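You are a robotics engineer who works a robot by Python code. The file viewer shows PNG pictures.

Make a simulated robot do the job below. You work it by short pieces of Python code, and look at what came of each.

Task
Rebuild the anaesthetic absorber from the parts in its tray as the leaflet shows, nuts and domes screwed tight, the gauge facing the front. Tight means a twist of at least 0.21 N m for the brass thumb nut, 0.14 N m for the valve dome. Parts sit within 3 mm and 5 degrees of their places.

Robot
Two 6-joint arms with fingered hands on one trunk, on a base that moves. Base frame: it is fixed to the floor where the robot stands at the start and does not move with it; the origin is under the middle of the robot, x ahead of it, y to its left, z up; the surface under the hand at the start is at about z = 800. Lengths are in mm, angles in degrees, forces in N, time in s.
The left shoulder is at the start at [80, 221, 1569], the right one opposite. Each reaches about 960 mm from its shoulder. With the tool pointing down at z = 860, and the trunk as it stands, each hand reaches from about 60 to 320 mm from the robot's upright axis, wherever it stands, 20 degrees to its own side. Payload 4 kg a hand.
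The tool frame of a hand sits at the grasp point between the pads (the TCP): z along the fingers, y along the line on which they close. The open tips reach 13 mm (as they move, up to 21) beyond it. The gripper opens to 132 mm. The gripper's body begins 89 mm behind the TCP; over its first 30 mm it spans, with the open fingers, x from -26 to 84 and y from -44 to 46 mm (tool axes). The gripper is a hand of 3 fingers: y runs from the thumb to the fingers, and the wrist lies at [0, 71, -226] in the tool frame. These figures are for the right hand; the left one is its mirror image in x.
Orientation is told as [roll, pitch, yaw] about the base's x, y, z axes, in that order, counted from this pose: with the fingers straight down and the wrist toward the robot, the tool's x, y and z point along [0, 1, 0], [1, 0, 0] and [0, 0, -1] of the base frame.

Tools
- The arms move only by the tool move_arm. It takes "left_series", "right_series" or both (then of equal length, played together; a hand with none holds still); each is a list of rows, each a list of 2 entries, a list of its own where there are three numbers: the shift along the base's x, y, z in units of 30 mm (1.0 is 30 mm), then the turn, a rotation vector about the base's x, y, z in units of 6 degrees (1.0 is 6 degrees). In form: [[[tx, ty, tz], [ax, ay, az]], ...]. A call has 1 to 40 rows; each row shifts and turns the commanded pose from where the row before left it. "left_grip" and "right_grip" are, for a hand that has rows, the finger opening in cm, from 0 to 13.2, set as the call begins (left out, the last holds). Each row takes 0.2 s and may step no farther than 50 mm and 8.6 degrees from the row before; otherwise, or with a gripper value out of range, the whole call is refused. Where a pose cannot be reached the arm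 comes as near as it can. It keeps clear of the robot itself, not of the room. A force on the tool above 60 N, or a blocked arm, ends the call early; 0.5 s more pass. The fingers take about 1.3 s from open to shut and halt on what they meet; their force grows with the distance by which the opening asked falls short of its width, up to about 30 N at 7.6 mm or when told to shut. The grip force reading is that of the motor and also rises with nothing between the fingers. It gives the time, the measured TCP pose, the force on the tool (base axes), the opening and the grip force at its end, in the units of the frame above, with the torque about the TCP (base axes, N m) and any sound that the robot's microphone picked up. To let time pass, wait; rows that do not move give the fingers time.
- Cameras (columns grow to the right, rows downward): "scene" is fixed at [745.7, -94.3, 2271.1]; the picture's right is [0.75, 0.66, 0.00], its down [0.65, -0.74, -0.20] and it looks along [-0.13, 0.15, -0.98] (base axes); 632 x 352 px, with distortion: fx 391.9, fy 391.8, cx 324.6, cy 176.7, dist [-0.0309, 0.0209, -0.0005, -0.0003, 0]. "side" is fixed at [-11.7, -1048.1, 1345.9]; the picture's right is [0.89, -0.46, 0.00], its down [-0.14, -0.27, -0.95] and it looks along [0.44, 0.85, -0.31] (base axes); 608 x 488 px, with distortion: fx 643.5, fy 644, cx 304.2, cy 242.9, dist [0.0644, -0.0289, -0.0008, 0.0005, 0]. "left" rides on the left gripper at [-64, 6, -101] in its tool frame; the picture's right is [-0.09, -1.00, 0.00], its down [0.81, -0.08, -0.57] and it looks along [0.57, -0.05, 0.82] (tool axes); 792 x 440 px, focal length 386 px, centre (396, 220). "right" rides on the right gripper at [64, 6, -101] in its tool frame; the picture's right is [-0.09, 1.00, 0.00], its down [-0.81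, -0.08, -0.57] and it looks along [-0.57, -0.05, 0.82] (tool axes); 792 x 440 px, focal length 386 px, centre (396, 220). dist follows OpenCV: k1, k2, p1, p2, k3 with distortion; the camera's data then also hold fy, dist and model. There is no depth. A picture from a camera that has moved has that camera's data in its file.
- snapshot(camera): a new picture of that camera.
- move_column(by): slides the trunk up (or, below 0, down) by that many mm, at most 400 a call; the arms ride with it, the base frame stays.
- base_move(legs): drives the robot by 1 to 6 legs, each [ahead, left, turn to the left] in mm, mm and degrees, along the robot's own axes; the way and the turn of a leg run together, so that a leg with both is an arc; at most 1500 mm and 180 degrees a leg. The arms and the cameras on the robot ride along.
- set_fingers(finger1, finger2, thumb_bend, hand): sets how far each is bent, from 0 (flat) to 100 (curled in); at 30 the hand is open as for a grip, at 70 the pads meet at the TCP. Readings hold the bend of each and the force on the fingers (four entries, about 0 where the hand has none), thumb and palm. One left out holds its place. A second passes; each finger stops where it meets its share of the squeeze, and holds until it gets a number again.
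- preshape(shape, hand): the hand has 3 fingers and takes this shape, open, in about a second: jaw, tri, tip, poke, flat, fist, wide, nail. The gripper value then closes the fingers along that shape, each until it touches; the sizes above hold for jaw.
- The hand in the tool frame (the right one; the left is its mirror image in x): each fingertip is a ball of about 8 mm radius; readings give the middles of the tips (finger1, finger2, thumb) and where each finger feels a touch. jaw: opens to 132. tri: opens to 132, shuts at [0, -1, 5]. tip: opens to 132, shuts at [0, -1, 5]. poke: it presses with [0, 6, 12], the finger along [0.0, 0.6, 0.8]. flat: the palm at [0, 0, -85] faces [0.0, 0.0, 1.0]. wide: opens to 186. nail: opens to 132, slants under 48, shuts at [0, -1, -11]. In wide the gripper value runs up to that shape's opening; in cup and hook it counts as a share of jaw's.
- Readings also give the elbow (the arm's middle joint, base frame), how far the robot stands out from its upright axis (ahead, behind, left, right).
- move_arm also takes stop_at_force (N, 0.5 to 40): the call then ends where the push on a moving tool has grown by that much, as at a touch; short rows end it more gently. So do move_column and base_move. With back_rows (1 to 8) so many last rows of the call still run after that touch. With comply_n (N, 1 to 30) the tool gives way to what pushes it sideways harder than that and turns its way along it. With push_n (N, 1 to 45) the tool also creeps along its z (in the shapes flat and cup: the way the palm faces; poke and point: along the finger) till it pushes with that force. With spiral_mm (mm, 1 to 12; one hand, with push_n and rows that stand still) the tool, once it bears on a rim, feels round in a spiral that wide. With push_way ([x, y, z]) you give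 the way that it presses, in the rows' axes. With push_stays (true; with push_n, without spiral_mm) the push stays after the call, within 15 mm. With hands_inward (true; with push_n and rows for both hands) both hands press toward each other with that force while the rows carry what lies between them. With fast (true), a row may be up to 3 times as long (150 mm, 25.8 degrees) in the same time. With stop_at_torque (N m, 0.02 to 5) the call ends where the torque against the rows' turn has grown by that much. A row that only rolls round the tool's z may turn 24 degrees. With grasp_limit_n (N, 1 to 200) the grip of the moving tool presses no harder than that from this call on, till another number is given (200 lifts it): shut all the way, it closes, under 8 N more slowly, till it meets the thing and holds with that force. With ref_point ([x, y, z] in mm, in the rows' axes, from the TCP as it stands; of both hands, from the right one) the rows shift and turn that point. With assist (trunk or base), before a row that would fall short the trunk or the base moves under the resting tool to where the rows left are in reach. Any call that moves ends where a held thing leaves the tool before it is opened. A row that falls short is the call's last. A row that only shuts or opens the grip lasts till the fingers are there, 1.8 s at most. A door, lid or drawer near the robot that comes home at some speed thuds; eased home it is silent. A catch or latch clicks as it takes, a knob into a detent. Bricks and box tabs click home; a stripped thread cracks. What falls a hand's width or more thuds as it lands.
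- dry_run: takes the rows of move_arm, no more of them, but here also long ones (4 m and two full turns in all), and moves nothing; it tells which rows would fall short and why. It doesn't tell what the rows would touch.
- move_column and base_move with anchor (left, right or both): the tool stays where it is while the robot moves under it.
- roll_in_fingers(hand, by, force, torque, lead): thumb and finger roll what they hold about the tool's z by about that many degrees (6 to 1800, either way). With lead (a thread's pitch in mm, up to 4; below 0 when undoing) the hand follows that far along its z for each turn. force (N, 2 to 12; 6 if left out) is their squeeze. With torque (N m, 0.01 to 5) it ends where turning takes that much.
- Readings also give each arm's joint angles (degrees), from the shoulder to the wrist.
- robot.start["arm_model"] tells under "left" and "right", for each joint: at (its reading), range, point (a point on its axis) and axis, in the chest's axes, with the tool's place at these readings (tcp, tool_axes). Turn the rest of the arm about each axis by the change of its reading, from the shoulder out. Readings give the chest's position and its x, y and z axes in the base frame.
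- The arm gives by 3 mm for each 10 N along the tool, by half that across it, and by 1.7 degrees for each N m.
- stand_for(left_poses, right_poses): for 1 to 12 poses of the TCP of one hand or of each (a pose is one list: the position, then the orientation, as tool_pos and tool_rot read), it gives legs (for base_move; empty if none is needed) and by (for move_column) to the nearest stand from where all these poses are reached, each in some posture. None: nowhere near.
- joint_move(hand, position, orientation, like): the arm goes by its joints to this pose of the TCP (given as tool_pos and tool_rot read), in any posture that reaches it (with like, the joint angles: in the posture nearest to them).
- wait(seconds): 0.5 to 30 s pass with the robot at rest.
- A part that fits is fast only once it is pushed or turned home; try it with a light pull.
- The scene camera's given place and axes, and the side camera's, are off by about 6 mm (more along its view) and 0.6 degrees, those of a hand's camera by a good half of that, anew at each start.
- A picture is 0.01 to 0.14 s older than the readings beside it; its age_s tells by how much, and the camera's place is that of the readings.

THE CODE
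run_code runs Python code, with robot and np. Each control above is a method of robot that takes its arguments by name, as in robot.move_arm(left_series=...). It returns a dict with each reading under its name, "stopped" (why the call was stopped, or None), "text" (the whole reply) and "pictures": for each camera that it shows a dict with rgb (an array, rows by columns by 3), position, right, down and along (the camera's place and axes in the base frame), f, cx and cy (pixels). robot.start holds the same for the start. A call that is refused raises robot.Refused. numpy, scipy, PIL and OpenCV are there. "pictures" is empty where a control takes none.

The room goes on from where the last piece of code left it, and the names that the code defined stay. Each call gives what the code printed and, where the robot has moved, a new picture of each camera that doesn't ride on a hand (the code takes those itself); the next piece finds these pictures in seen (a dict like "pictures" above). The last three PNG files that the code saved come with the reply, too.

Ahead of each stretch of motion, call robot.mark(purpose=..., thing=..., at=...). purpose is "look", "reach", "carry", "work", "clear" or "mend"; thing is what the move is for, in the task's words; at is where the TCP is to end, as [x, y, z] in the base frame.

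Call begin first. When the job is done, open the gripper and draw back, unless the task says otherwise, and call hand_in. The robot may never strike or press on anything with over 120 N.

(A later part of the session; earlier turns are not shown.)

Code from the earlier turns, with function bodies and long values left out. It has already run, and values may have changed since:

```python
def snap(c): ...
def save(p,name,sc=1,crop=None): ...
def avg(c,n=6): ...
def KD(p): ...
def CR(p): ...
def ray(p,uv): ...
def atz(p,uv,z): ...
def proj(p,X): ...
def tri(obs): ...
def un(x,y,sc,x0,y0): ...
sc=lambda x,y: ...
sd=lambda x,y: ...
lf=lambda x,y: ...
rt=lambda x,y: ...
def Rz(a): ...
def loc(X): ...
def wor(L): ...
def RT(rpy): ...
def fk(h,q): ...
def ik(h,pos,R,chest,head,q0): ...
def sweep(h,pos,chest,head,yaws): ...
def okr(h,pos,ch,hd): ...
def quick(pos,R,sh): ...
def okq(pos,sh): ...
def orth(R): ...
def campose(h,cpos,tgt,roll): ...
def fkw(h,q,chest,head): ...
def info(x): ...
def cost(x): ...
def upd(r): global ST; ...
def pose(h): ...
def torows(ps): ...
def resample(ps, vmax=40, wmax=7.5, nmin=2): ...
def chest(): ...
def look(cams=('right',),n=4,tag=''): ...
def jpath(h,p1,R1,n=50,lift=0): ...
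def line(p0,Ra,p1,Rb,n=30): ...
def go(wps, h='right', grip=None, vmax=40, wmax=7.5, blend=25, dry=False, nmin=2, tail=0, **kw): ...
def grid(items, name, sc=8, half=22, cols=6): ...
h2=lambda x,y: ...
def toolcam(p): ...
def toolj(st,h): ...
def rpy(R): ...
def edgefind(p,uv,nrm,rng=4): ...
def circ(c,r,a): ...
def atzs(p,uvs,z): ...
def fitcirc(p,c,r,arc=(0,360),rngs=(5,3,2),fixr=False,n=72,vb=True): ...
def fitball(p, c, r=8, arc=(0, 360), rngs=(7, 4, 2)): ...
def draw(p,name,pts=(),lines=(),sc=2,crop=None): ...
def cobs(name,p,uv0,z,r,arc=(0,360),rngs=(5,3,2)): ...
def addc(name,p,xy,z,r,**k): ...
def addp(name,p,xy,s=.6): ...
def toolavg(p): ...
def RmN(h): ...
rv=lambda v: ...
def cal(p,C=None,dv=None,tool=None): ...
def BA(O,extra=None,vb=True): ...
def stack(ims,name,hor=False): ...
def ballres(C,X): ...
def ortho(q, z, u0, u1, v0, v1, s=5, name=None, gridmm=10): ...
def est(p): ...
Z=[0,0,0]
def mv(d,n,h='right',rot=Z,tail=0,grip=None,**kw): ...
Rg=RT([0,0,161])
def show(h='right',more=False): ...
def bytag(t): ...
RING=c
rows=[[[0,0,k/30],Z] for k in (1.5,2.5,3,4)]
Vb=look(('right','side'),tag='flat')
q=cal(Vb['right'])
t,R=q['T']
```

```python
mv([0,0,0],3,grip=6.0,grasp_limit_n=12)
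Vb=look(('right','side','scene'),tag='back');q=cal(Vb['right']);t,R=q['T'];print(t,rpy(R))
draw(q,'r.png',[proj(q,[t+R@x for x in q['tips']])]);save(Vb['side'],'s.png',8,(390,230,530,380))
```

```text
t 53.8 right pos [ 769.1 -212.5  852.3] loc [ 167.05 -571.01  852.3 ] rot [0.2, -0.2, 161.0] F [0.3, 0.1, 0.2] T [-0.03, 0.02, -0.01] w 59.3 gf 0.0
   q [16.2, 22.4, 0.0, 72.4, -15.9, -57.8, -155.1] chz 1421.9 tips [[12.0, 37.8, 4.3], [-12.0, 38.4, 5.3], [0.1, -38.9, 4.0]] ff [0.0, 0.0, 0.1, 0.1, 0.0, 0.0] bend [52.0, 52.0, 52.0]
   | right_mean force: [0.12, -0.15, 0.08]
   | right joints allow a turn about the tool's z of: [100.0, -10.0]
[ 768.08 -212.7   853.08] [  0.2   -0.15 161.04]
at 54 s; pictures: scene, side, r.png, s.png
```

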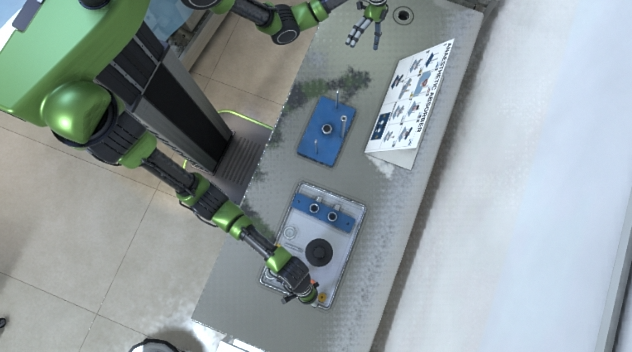

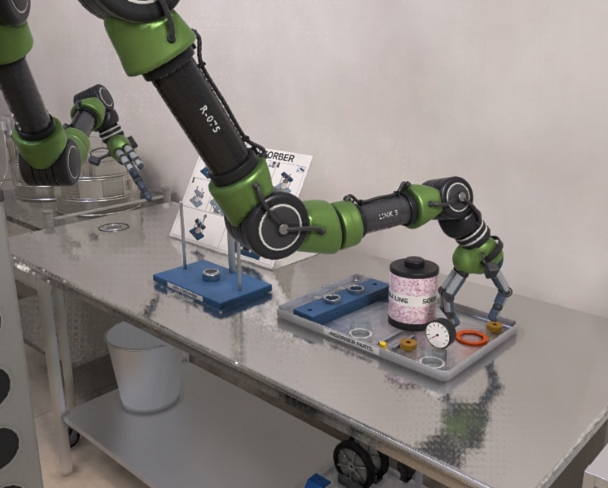

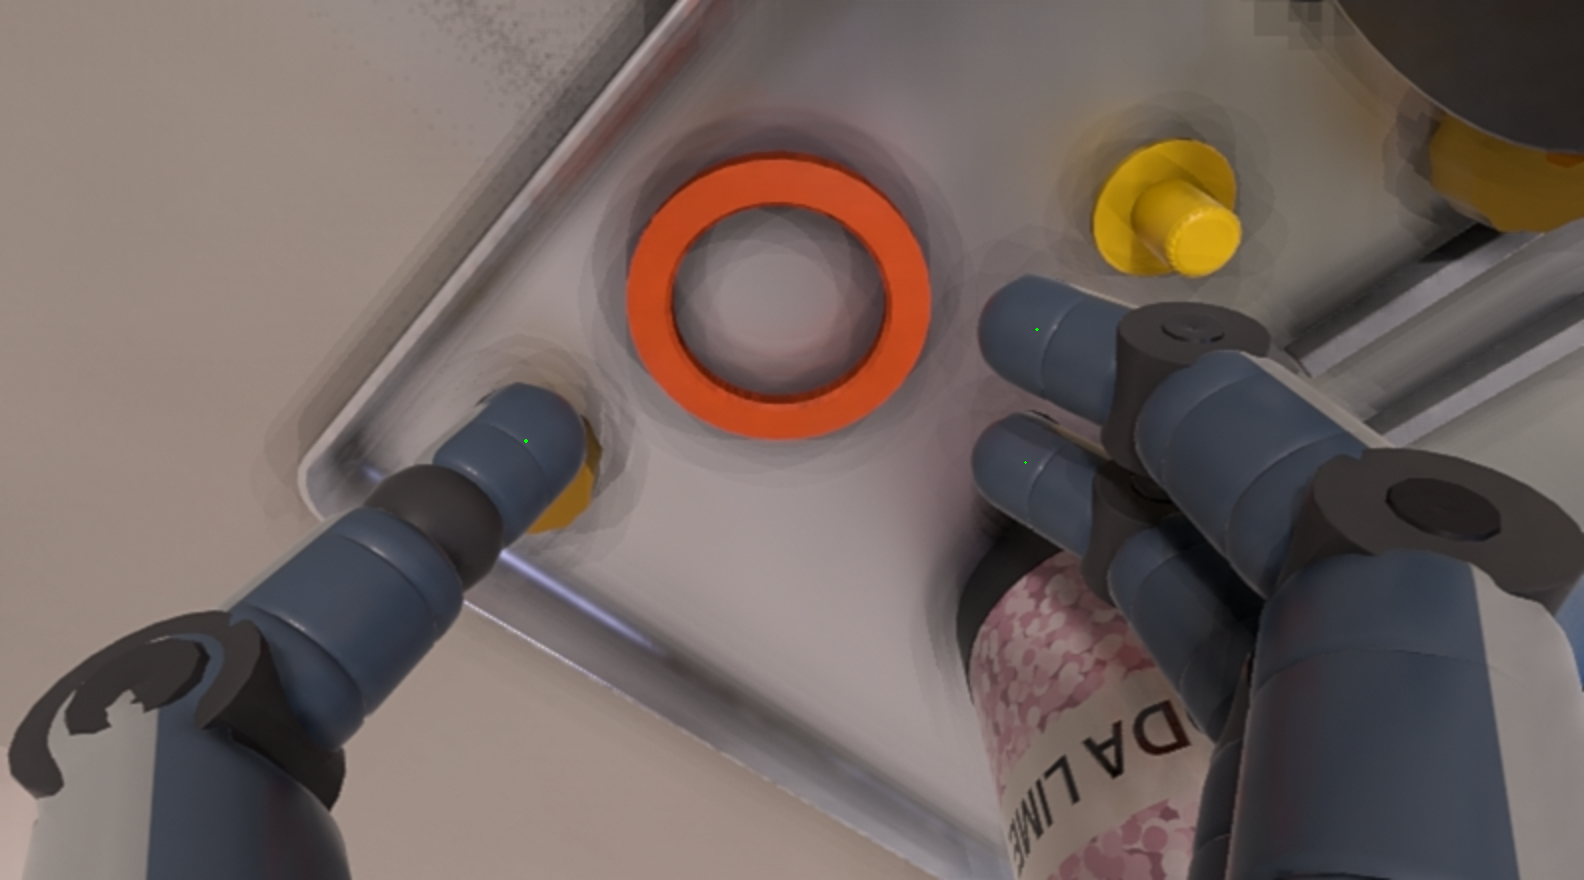

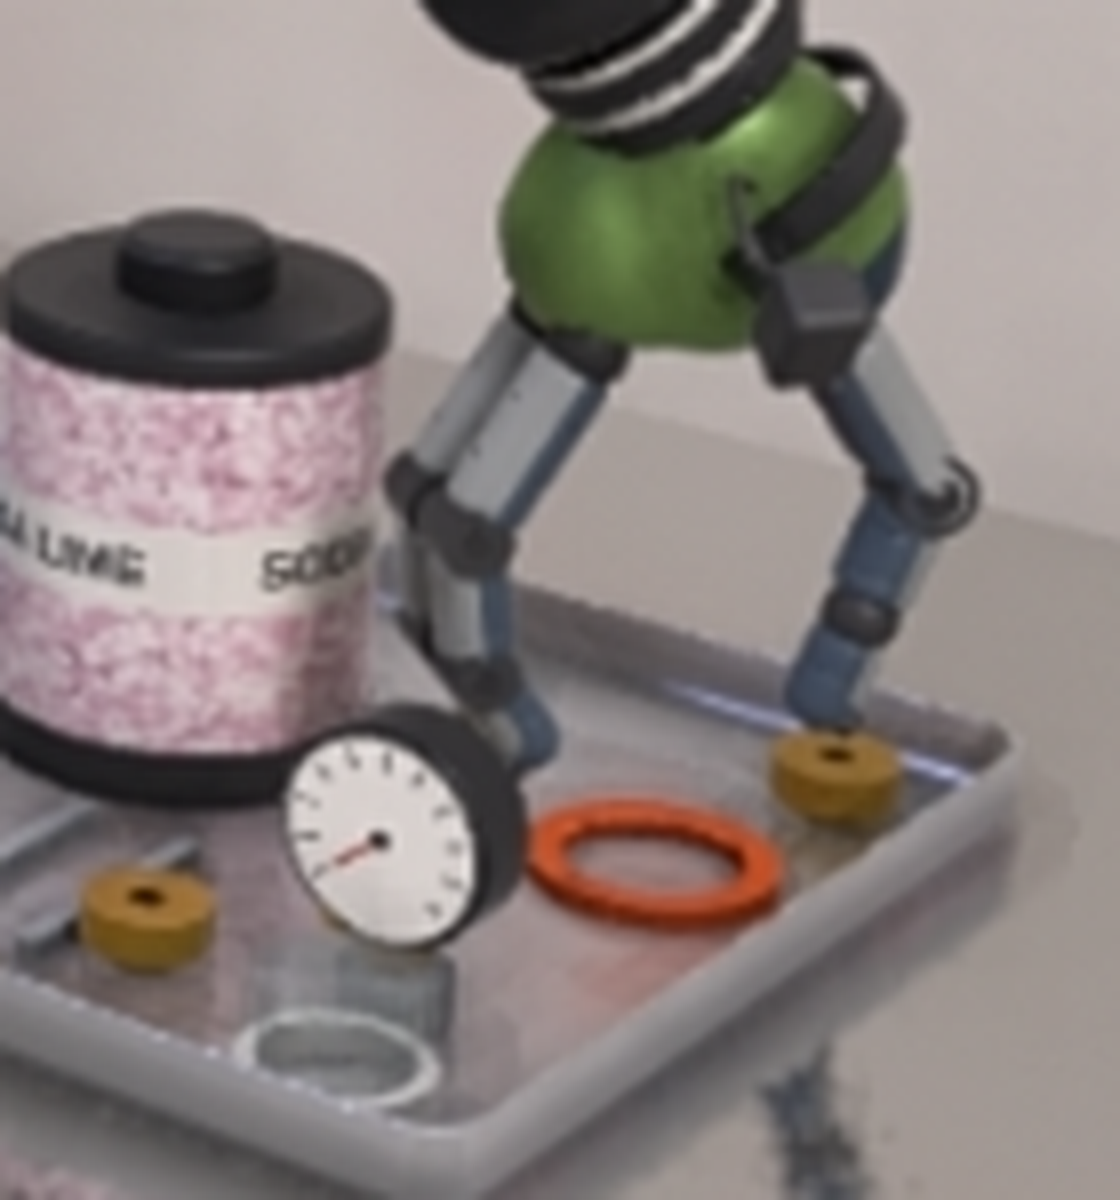

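```python
c,r,e=fitcirc(q,RING,29,arc=[(20,110),(215,285)],fixr=True);RING=c;print(R.T@(c-t))
robot.mark(purpose='mend',thing='seal ring',at=[768,-212,806])
upd(robot.preshape(shape='nail',hand='right'))
off=pose('right')[0]-t;w=RING+Rg@[0,0.5,0]+off
go([(np.r_[w[:2],836],Rg)],grip=4.75,vmax=4,nmin=5)
rows=[[[0,0,-10/30],Z]]*2+[[[0,0,-3/30],Z]]*5
upd(robot.move_arm(right_series=rows,stop_at_force=2.5));show()
Vb=look(('right',),tag='naildown3');q=cal(Vb['right']);t,R=q['T'];c,r,e=fitcirc(q,RING,29,arc=[(20,110),(215,285)],fixr=True);print(t,rpy(R),'ring in tool',R.T@(c-t))
save(Vb['right'],'r.png',4,(220,100,560,320))
```

```text
circ c [ 768.55 -212.27  810.  ] loc [ 166.59 -570.62  810.  ] r 29.00 n 32 mad 0.18
[-0.7  -0.41 43.08]
t 56.5 right pos [ 769.9 -212.8  835.2] loc [ 167.71 -571.55  835.2 ] rot [0.2, -0.2, 161.0] F [0.0, -0.2, -0.3] T [-0.01, -0.01, 0.01] w 53.9 gf 0.1
   q [16.2, 22.7, 0.0, 69.1, -16.4, -55.0, -154.1] chz 1421.9 tips [[11.4, 31.4, -7.1], [-11.5, 32.1, -7.4], [0.4, -32.4, -8.6]] ff [0.0, 0.1, 0.0, 0.0, 0.0, 0.0] bend [58.0, 58.0, 48.0]
   | right joints allow a turn about the tool's z of: [90.0, -10.0]
t 58.9 right pos [ 768.5 -212.8  808.7] loc [ 166.38 -571.11  808.7 ] rot [0.2, -0.2, 161.0] F [-0.8, 0.5, 0.1] T [0.05, -0.01, 0.02] w 47.3 gf 0.0
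   q [16.2, 23.4, 0.0, 63.4, -17.5, -50.2, -152.3] chz 1421.9 tips [[11.7, 32.4, -10.2], [-11.6, 31.9, -10.2], [-0.5, -32.9, -11.7]] ff [0.1, 0.4, 0.0, 0.0, 0.0, 0.0] bend [59.0, 59.0, 48.0]
   | right_touch: [-, [-8.3, 27.7, -1.8], -]
   | right joints allow a turn about the tool's z of: [80.0, -10.0]
   | stopped in row 7 (right hand): the force on the tool changed by as much as was asked; the commanded pose now lies on the row's line, as far along as the tool got
  circ c [ 768.54 -211.56  810.  ] loc [ 166.81 -569.94  810.  ] r 29.00 n 18 mad 0.07
[ 768.36 -212.62  808.61] [  0.21  -0.21 161.06] ring in tool [-1.07  0.18 -1.39]
at 59 s; pictures: scene, side, r.png
```

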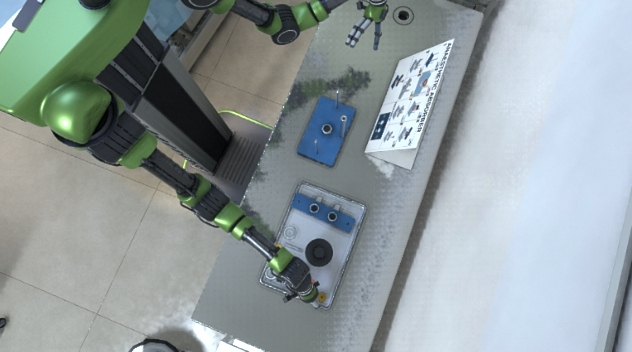

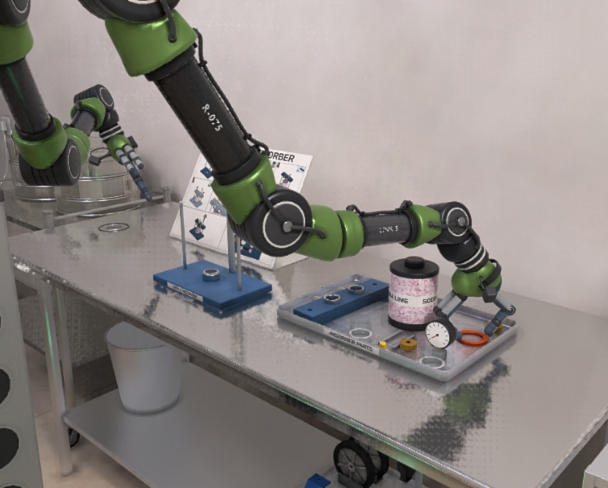

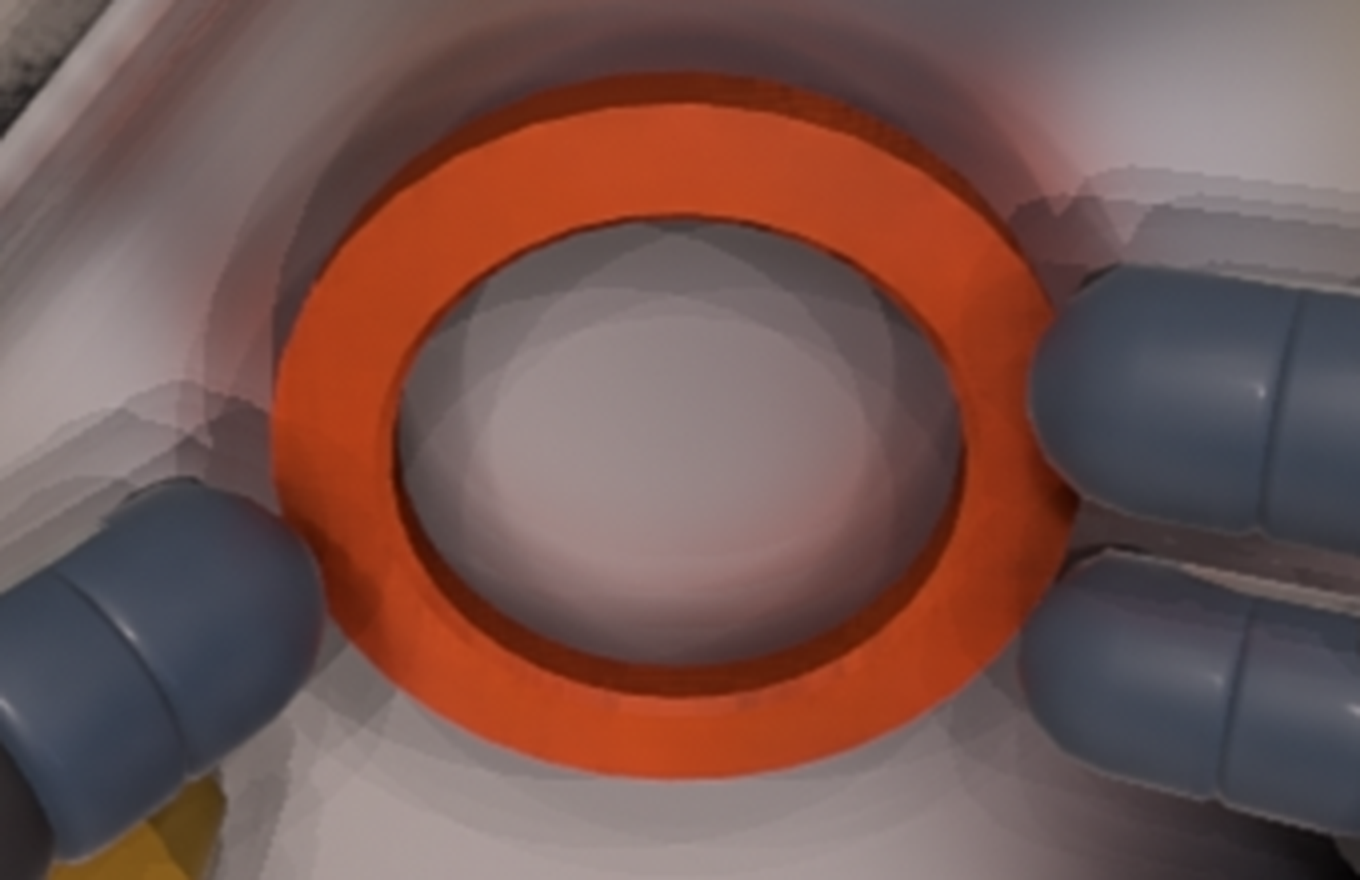

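```python
d=Rg@[-0.8,2.3,0]
mv([d[0],d[1],0.8],1,tail=1)
mv(Z,5,push_n=3.5)
Vb=look(('right',),tag='naildown4');q=cal(Vb['right']);t,R=q['T'];c,r,e=fitcirc(q,RING,29,arc=[(20,110),(215,285)],fixr=True);print(t,rpy(R),'ring in tool',R.T@(c-t))
save(Vb['right'],'r.png',4,(220,100,560,320))
```

```text
t 59.5 right pos [ 767.5 -210.9  808.2] loc [ 166.04 -568.99  808.2 ] rot [0.3, -0.2, 161.0] F [-0.1, -0.2, -0.3] T [0.02, -0.01, -0.01] w 47.7 gf 0.0
   q [16.0, 23.0, 0.0, 64.0, -17.7, -50.5, -152.1] chz 1421.9 tips [[11.7, 32.4, -10.2], [-11.8, 32.2, -9.9], [-0.5, -32.9, -11.7]] ff [0.1, 0.0, 0.0, 0.1, 0.0, 0.0] bend [59.0, 59.0, 48.0]
   | right joints allow a turn about the tool's z of: [80.0, -10.0]
t 61.1 right pos [ 767.9 -209.4  806.1] loc [ 166.89 -567.69  806.1 ] rot [0.2, 0.2, 161.0] F [0.7, -0.5, 4.1] T [-0.01, -0.11, 0.02] w 47.8 gf 0.0
   q [15.9, 23.0, 0.0, 63.4, -18.0, -49.6, -151.6] chz 1420.9 tips [[11.7, 32.4, -10.2], [-11.8, 32.2, -9.9], [-0.5, -32.9, -11.7]] ff [0.0, 0.0, 0.0, 0.0, 3.5, 0.1] bend [59.0, 59.0, 48.0]
   | right_mean force: [0.14, -0.27, 1.67]
   | right_touch: [-, -, [0.0, -29.8, -4.9]]
   | right joints allow a turn about the tool's z of: [80.0, -10.0]
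  circ c [ 770.18 -211.53  810.  ] loc [ 168.37 -570.44  810.  ] r 29.00 n 17 mad 0.09
[ 767.57 -210.    806.13] [  0.21   0.19 161.03] ring in tool [ 0.61 -2.98 -3.86]
at 61 s; pictures: scene, side, r.png
```

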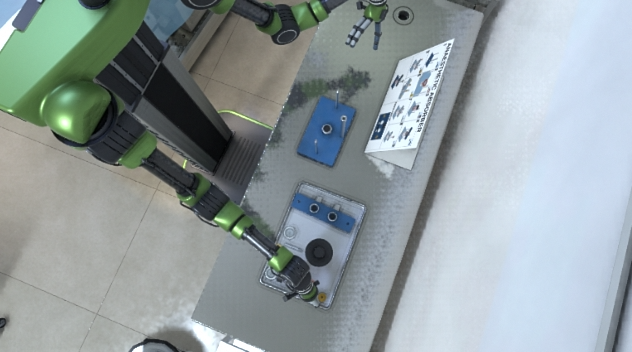

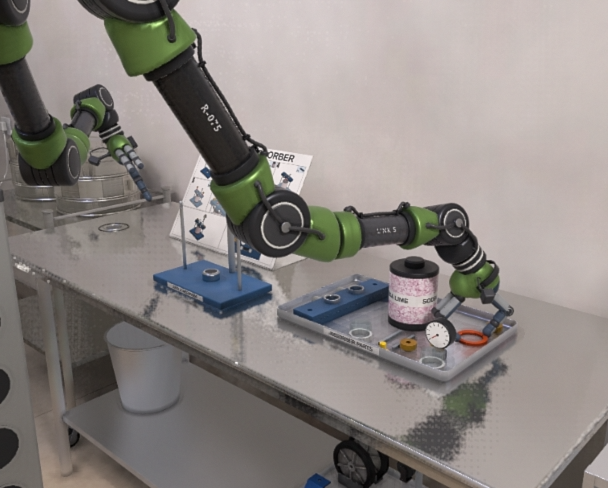

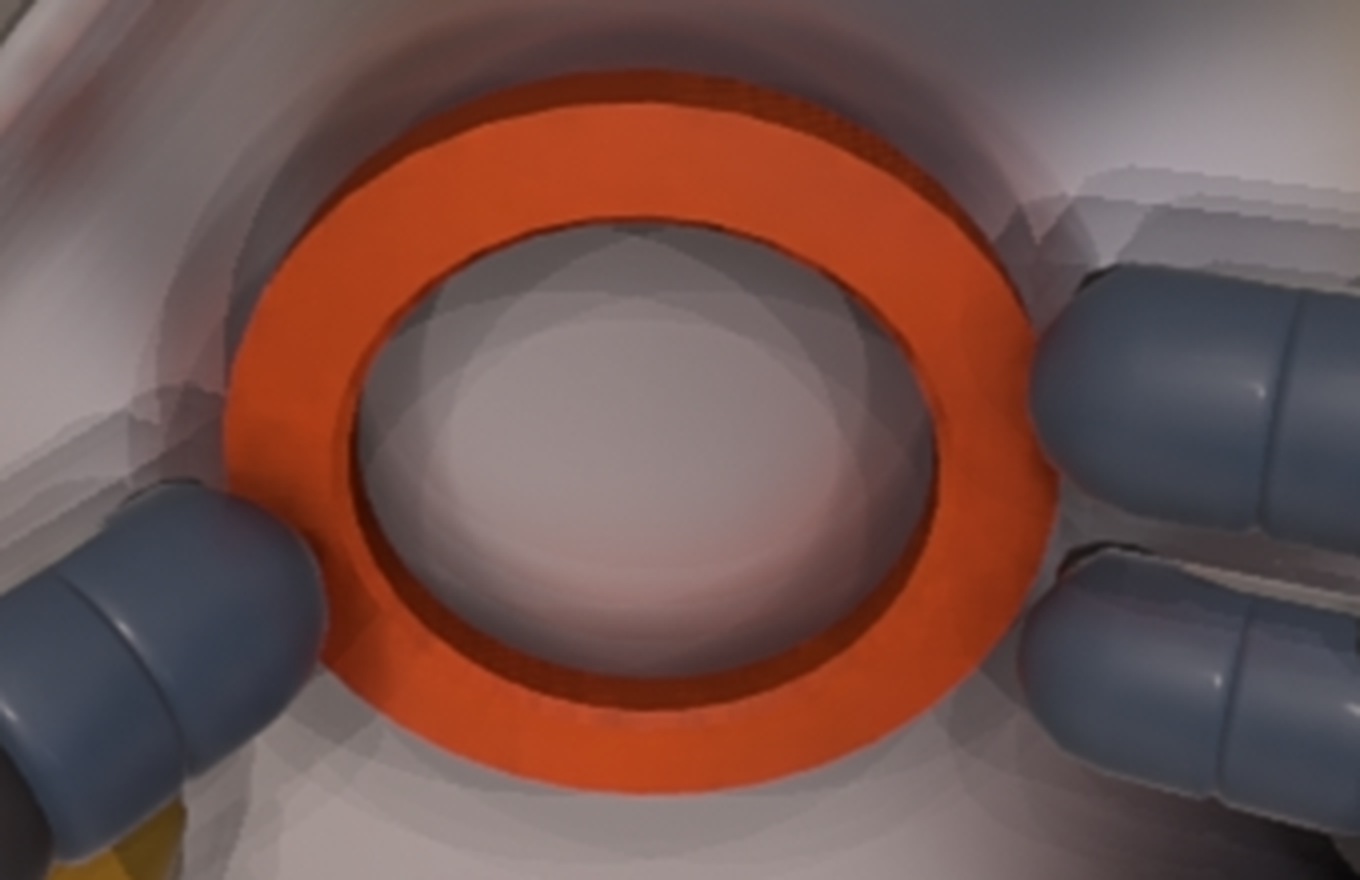

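```python
mv(Z,6,grip=3.4,grasp_limit_n=5,push_n=3)
Vb=look(('right',),tag='nailclosed');q=cal(Vb['right']);t,R=q['T'];c,r,e=fitcirc(q,c,29,arc=[(20,110),(215,285)],fixr=True);print(t,rpy(R),'ring in tool',R.T@(c-t))
save(Vb['right'],'r.png',4,(220,100,560,320))
```

```text
t 62.7 right pos [ 766.8 -209.7  804.5] loc [ 165.75 -567.63  804.5 ] rot [0.2, 0.1, 161.0] F [0.2, 0.7, 3.5] T [-0.02, -0.04, 0.0] w 43.4 gf 5.4
   q [16.0, 23.0, 0.0, 63.5, -17.8, -49.8, -151.8] chz 1420.8 tips [[12.6, 31.3, -10.4], [-12.0, 30.3, -9.7], [0.7, -30.3, -13.0]] ff [2.5, 2.0, 0.1, 0.0, 5.3, 0.0] bend [60.0, 60.0, 48.0]
   | right_mean force: [0.18, 0.66, 3.59]
   | right_touch: [[8.0, 26.6, -2.9], [-7.6, 26.0, -2.4], [-1.8, -30.0, -3.0]]
   | right joints allow a turn about the tool's z of: [80.0, -10.0]
  circ c [ 767.98 -211.37  810.  ] loc [ 166.34 -569.58  810.  ] r 29.00 n 32 mad 0.11
[ 766.53 -209.45  805.79] [  0.16   0.09 161.11] ring in tool [ 1.36 -1.99 -4.2 ]
at 63 s; pictures: scene, side, r.png
```

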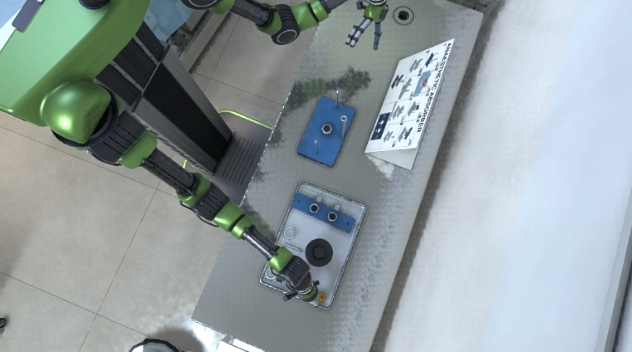

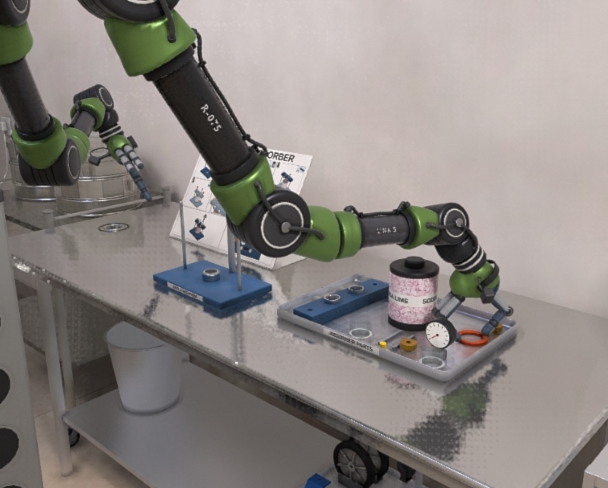

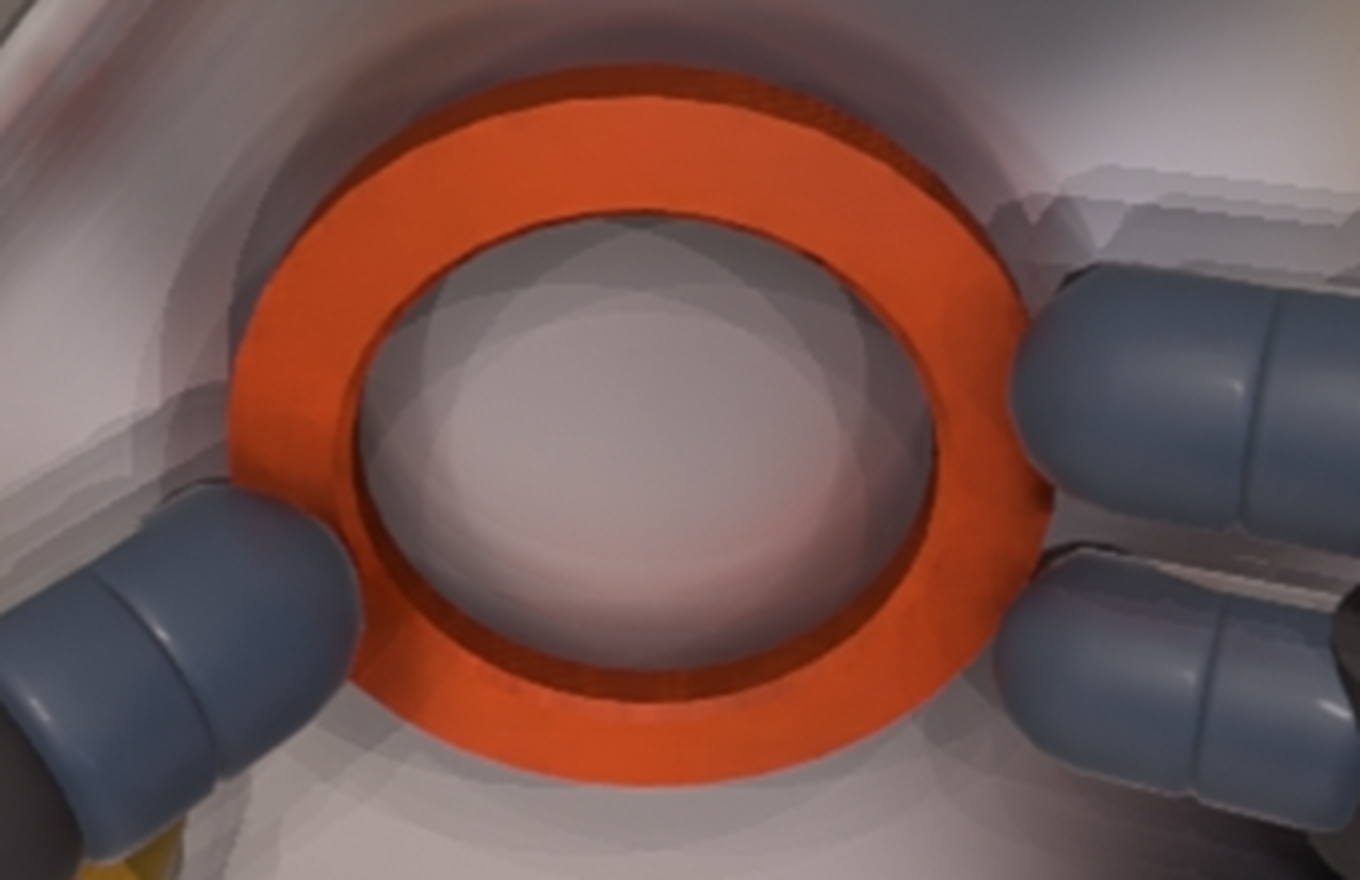

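```python
robot.mark(purpose='carry',thing='seal ring',at=[427,277,822])
rows=[[[0,0,k/30],Z] for k in (4,6,8,8)]
upd(robot.move_arm(right_series=rows));show()
Vb=look(('right','side'),tag='ringheld3');q=cal(Vb['right']);t,R=q['T'];print(t,rpy(R))
c,r,e=fitcirc(q,t+R@[1.3,-2,-4.2],29,arc=[(20,110),(215,285)]);print('ring in tool',R.T@(c-t))
draw(q,'r.png',[e],sc=4,crop=(220,70,560,320));save(Vb['side'],'s.png',8,(420,260,530,370))
```

```text
t 64.0 right pos [ 767.4 -210.4  830.5] loc [ 166.1  -568.48  830.5 ] rot [0.2, -0.2, 161.0] F [0.7, -0.4, 0.1] T [0.0, 0.02, 0.0] w 43.5 gf 4.4
   q [15.9, 22.4, 0.0, 68.6, -16.8, -54.3, -153.5] chz 1420.8 tips [[11.5, 30.4, -11.5], [-12.0, 30.3, -9.7], [-0.5, -30.2, -12.2]] ff [2.2, 1.7, 0.0, 0.0, 4.3, 0.0] bend [60.0, 61.0, 48.0]
   | right_touch: [[7.9, 26.0, -3.8], [-6.6, 25.8, -1.9], [-3.6, -29.9, -2.3]]
   | right joints allow a turn about the tool's z of: [90.0, -10.0]
[ 766.86 -210.12  830.9 ] [  0.23  -0.17 161.05]
  circ c [ 768.26 -212.1   835.1 ] loc [ 166.38 -570.37  835.1 ] r 29.20 n 32 mad 0.08
ring in tool [ 1.43 -1.96 -4.2 ]
at 64 s; pictures: scene, side, r.png, s.png
```

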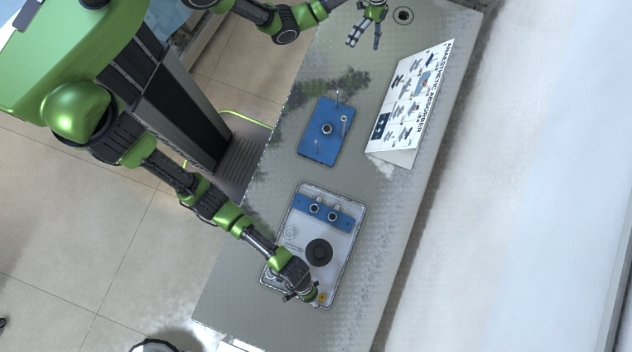

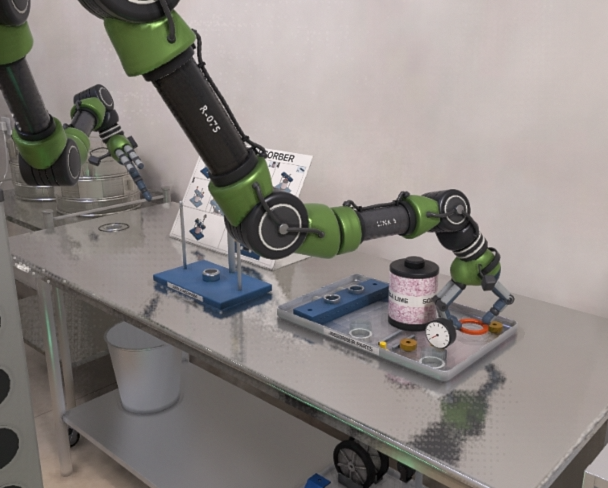

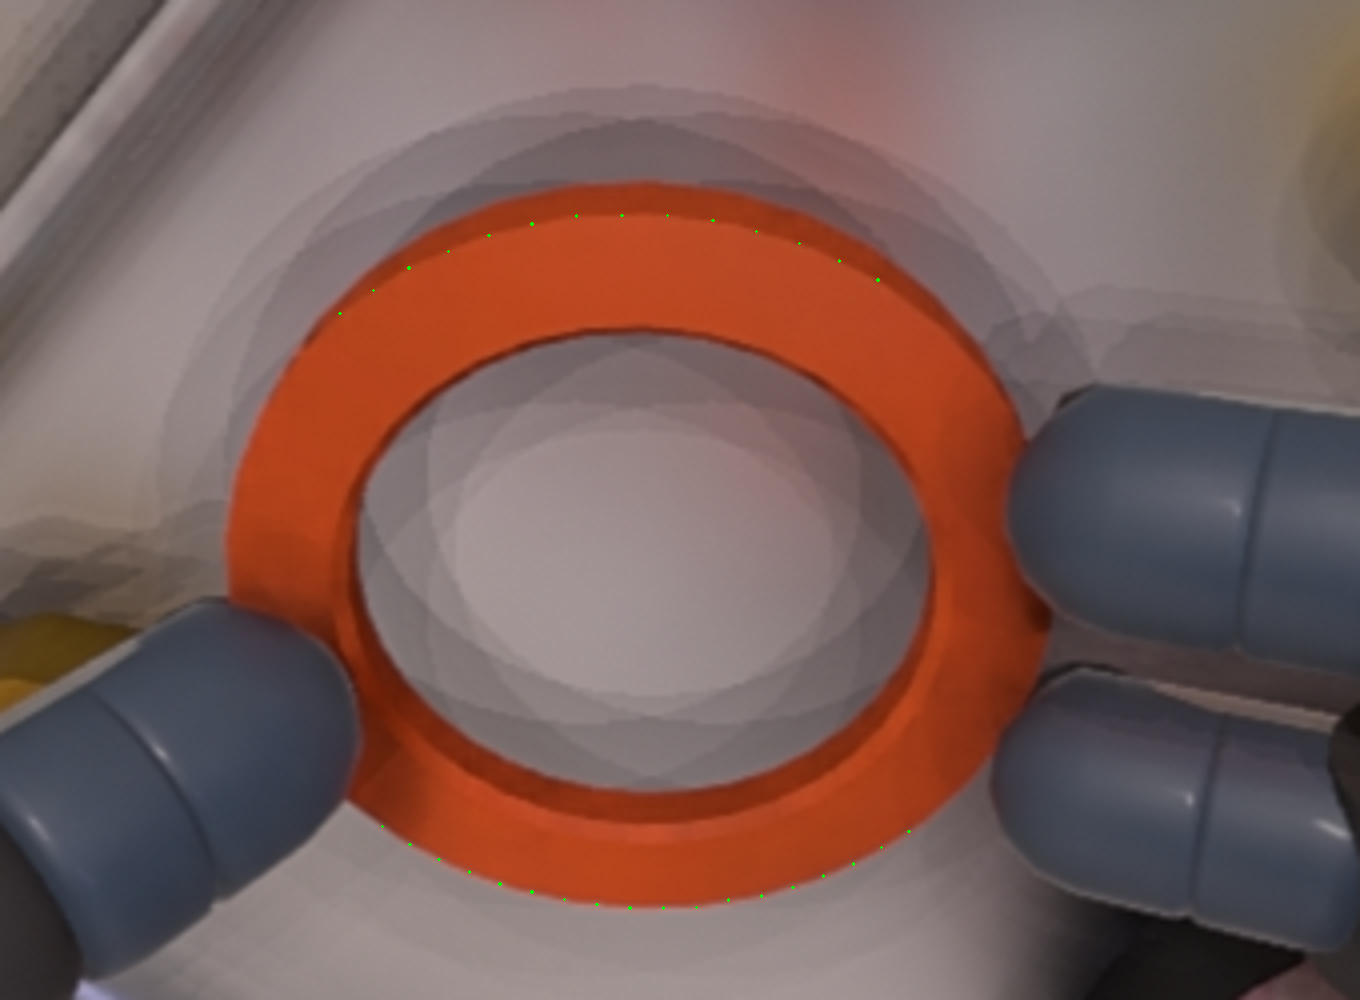

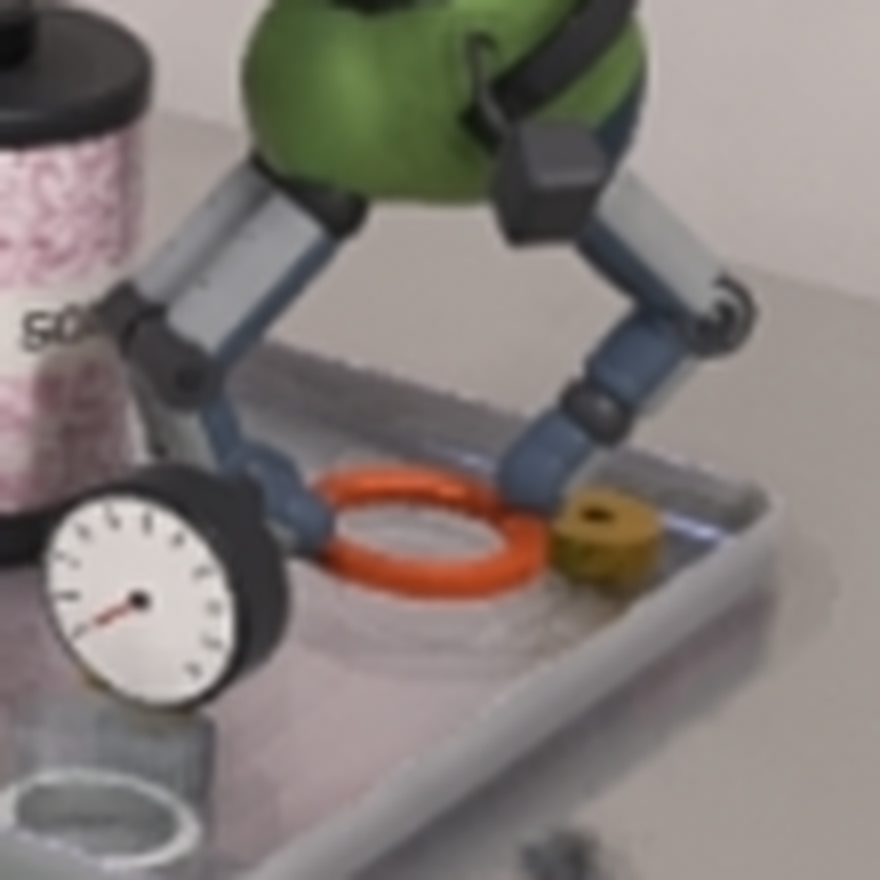

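```python
Ry=lambda y:RT([0,0,y])
ASM=np.array([-2.5,2.0])
wps=[(wor([160,-565,965]),Ry(161)),(wor([10,-200,1012]),Ry(158)),(wor([-3,0,1008]),Ry(156)),(wor([-3,2,885]),Ry(156))]
go(wps,dry=True,vmax=32,blend=40)
go(wps,vmax=32,blend=40)
V5=look(('right','left','side'),tag='ringover');q=cal(V5['right']);t,R=q['T'];print(t,rpy(R))
draw(q,'r.png');draw(V5['left'],'l.png')
```

```text
28 every row is in reach
right fingertips at the last pose, as now bent (base frame): [[393.0, 278.0, 895.0], [403.0, 300.0, 895.0], [452.0, 265.0, 897.0]]
t 70.0 right pos [425.9 276.9 884.4] loc [ -3.13   2.   884.4 ] rot [-0.2, 0.2, 156.0] F [1.0, -0.4, 0.5] T [0.0, 0.03, -0.03] w 43.2 gf 4.9
   q [-52.4, 25.9, 0.0, 72.3, -40.7, -99.0, -91.6] chz 1420.8 tips [[11.5, 30.4, -11.5], [-11.9, 28.0, -10.3], [-0.5, -30.2, -12.2]] ff [2.0, 1.5, 0.1, 0.0, 3.5, 0.1] bend [60.0, 61.0, 48.0]
   | right_touch: [[7.6, 26.3, -3.1], [-7.1, 24.5, -2.6], [-2.8, -30.2, -1.2]]
   | right joints allow a turn about the tool's z of: [30.0, -80.0]
[426.06 277.39 885.39] [ -0.21   0.22 156.07]
at 70 s; pictures: scene, side, r.png, l.png
```

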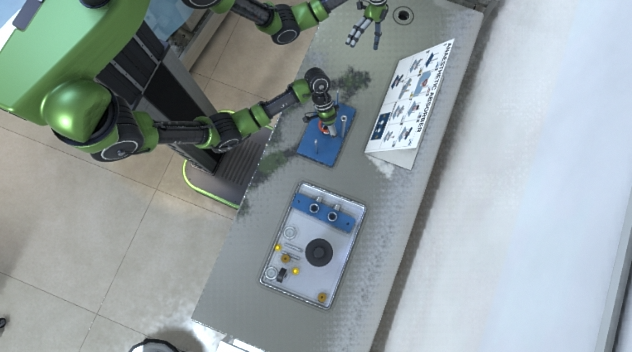

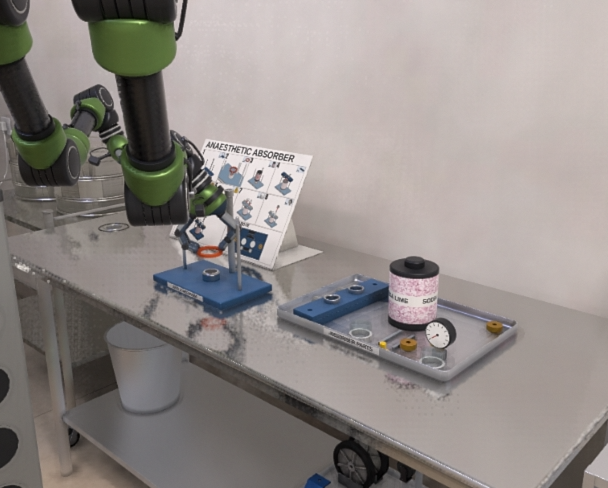

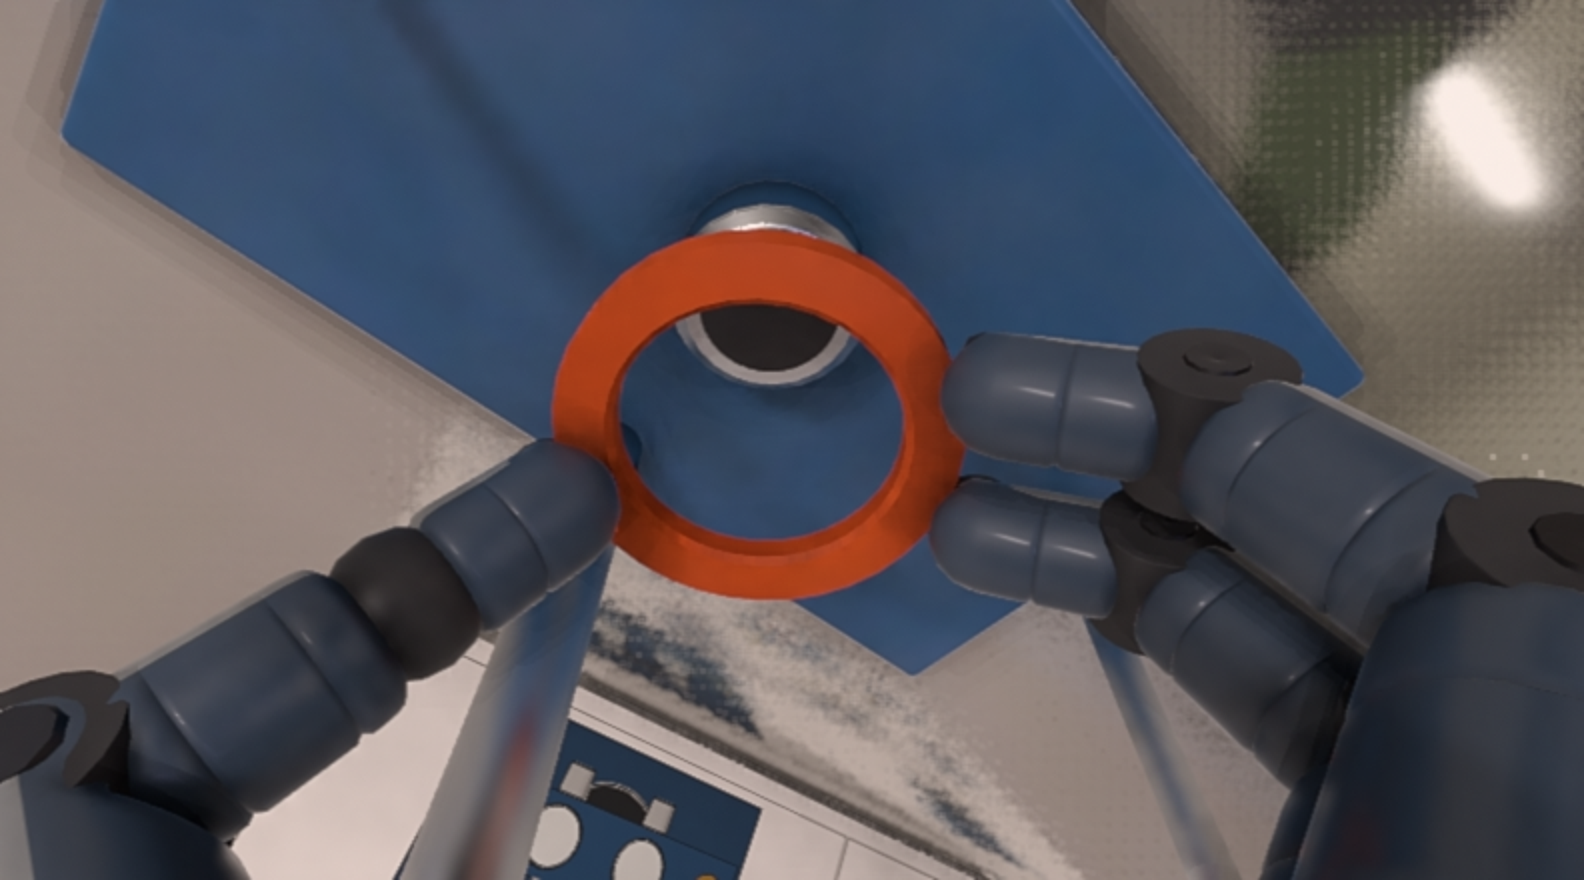

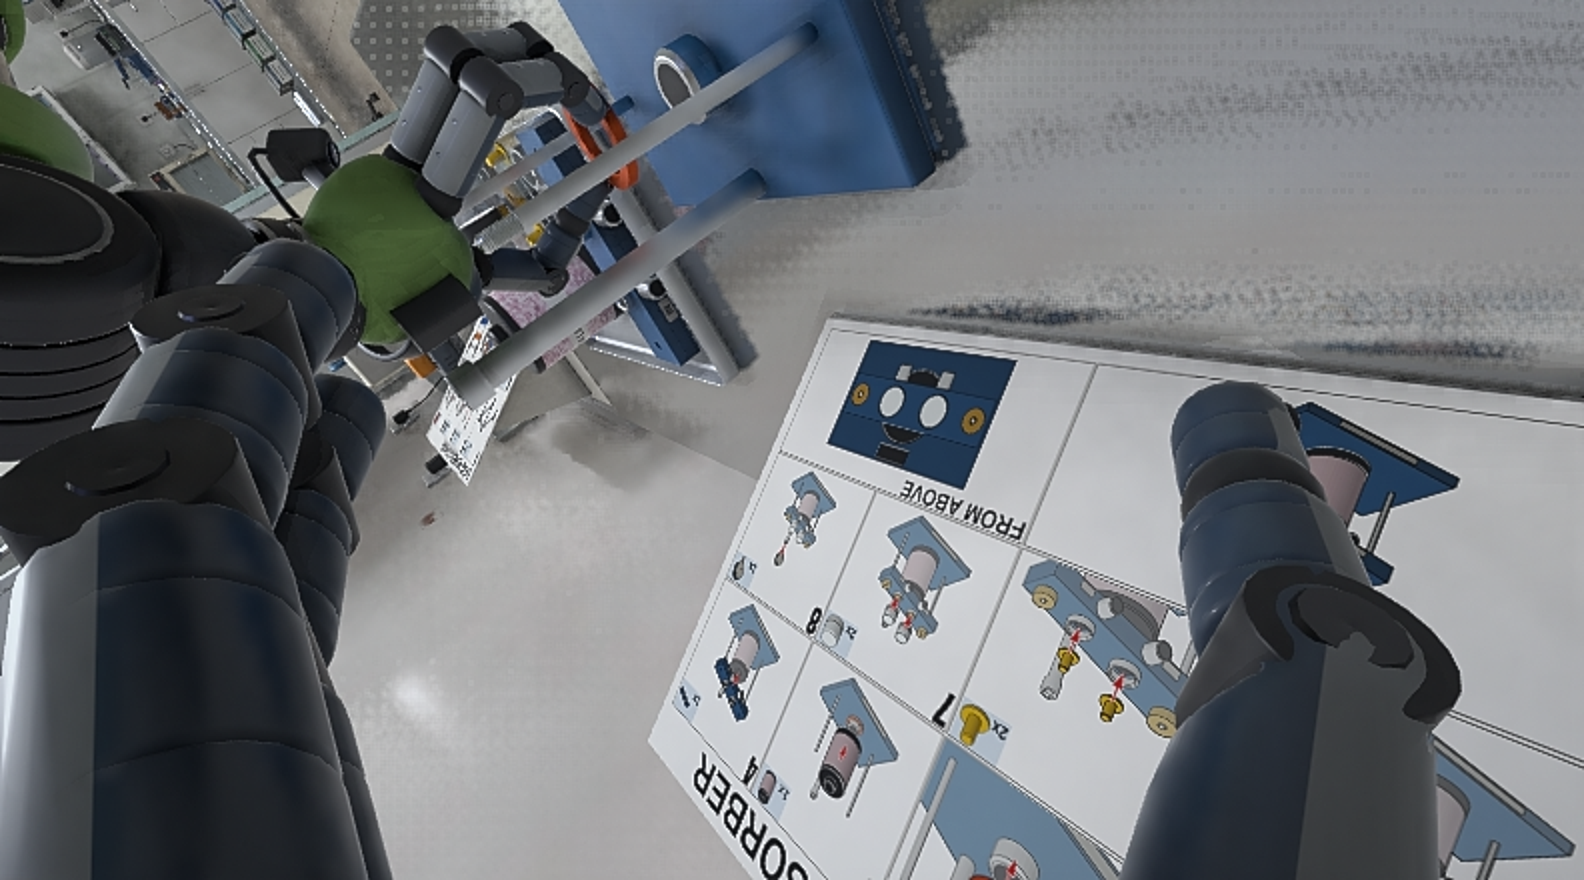

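```python
cr,r,e=fitcirc(q,t+R@[1.3,-2,-4.2],29,arc=[(10,110),(205,285)]);print('ring in tool',R.T@(cr-t))
E_=[e]
for z in (836,838,840):
    c,r,e=fitcirc(q,atz(q,h2(767,303),z),14,arc=(-15,140),rngs=(4,2,2));
E_.append(e)
for z in (818,820,822):
    c=wor([-2,2,z]);c,r,e=fitcirc(q,c,20,arc=(195,290),rngs=(6,3,2),fixr=True)
E_.append(e)
for z in (818,820,822):
    P=[loc(atz(q,h2(*xy),z)) for xy in [(61,136),(913,676),(1365,380)]];print(z,P,np.linalg.norm(P[0]-P[1]),np.linalg.norm(P[1]-P[2]),np.degrees(np.arctan2(*(P[0]-P[1])[[0,1]]*[1,-1])))
ql=cal(V5['left']);print('BL',tri([(ql,h2(918,186)),(q,h2(913,676))]))
print('spig',tri([(ql,h2(672,80)),(q,proj(q,atz(q,h2(767,303),838))[0])]))
draw(q,'r.png',E_,sc=5,crop=(270,70,500,310))
```

```text
circ c [427.39 275.79 889.59] loc [ -2.07   0.47 889.59] r 30.30 n 25 mad 0.09
ring in tool [ 0.92 -1.88 -4.2 ]
  circ c [429.64 278.85 836.  ] loc [  1.03   2.66 836.  ] r 14.13 n 31 mad 0.03
  circ c [429.08 278.08 838.  ] loc [  0.26   2.11 838.  ] r 13.93 n 31 mad 0.06
  circ c [428.59 277.25 840.  ] loc [ -0.46   1.48 840.  ] r 13.74 n 31 mad 0.03
  circ c [429.27 278.4  818.  ] loc [  0.54   2.35 818.  ] r 20.00 n 19 mad 0.09
  circ c [428.89 277.97 820.  ] loc [  0.04   2.06 820.  ] r 20.00 n 19 mad 0.09
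  circ c [428.59 277.5  822.  ] loc [ -0.39   1.72 822.  ] r 20.00 n 19 mad 0.12
818 [array([  74.75, -121.48,  818.  ]), array([ 72.64, 126.84, 818.  ]), array([-75.33, 125.45, 818.  ])] 248.32330146252357 147.98488164568604 0.48632071074191496
820 [array([  73.18, -120.46,  820.  ]), array([ 71.1 , 124.77, 820.  ]), array([-75.04, 123.4 , 820.  ])] 245.23718367208588 146.1457518770627 0.4863207107419093
822 [array([  71.6 , -119.43,  822.  ]), array([ 69.55, 122.71, 822.  ]), array([-74.75, 121.35, 822.  ])] 242.1510658816483 144.30662210843934 0.4863207107418899
BL (array([458.06, 419.09, 818.19]), [0.0, 0.0])
spig (array([426.06, 275.24, 838.57]), [2.6, 2.6])
at 70 s; pictures: r.png
```

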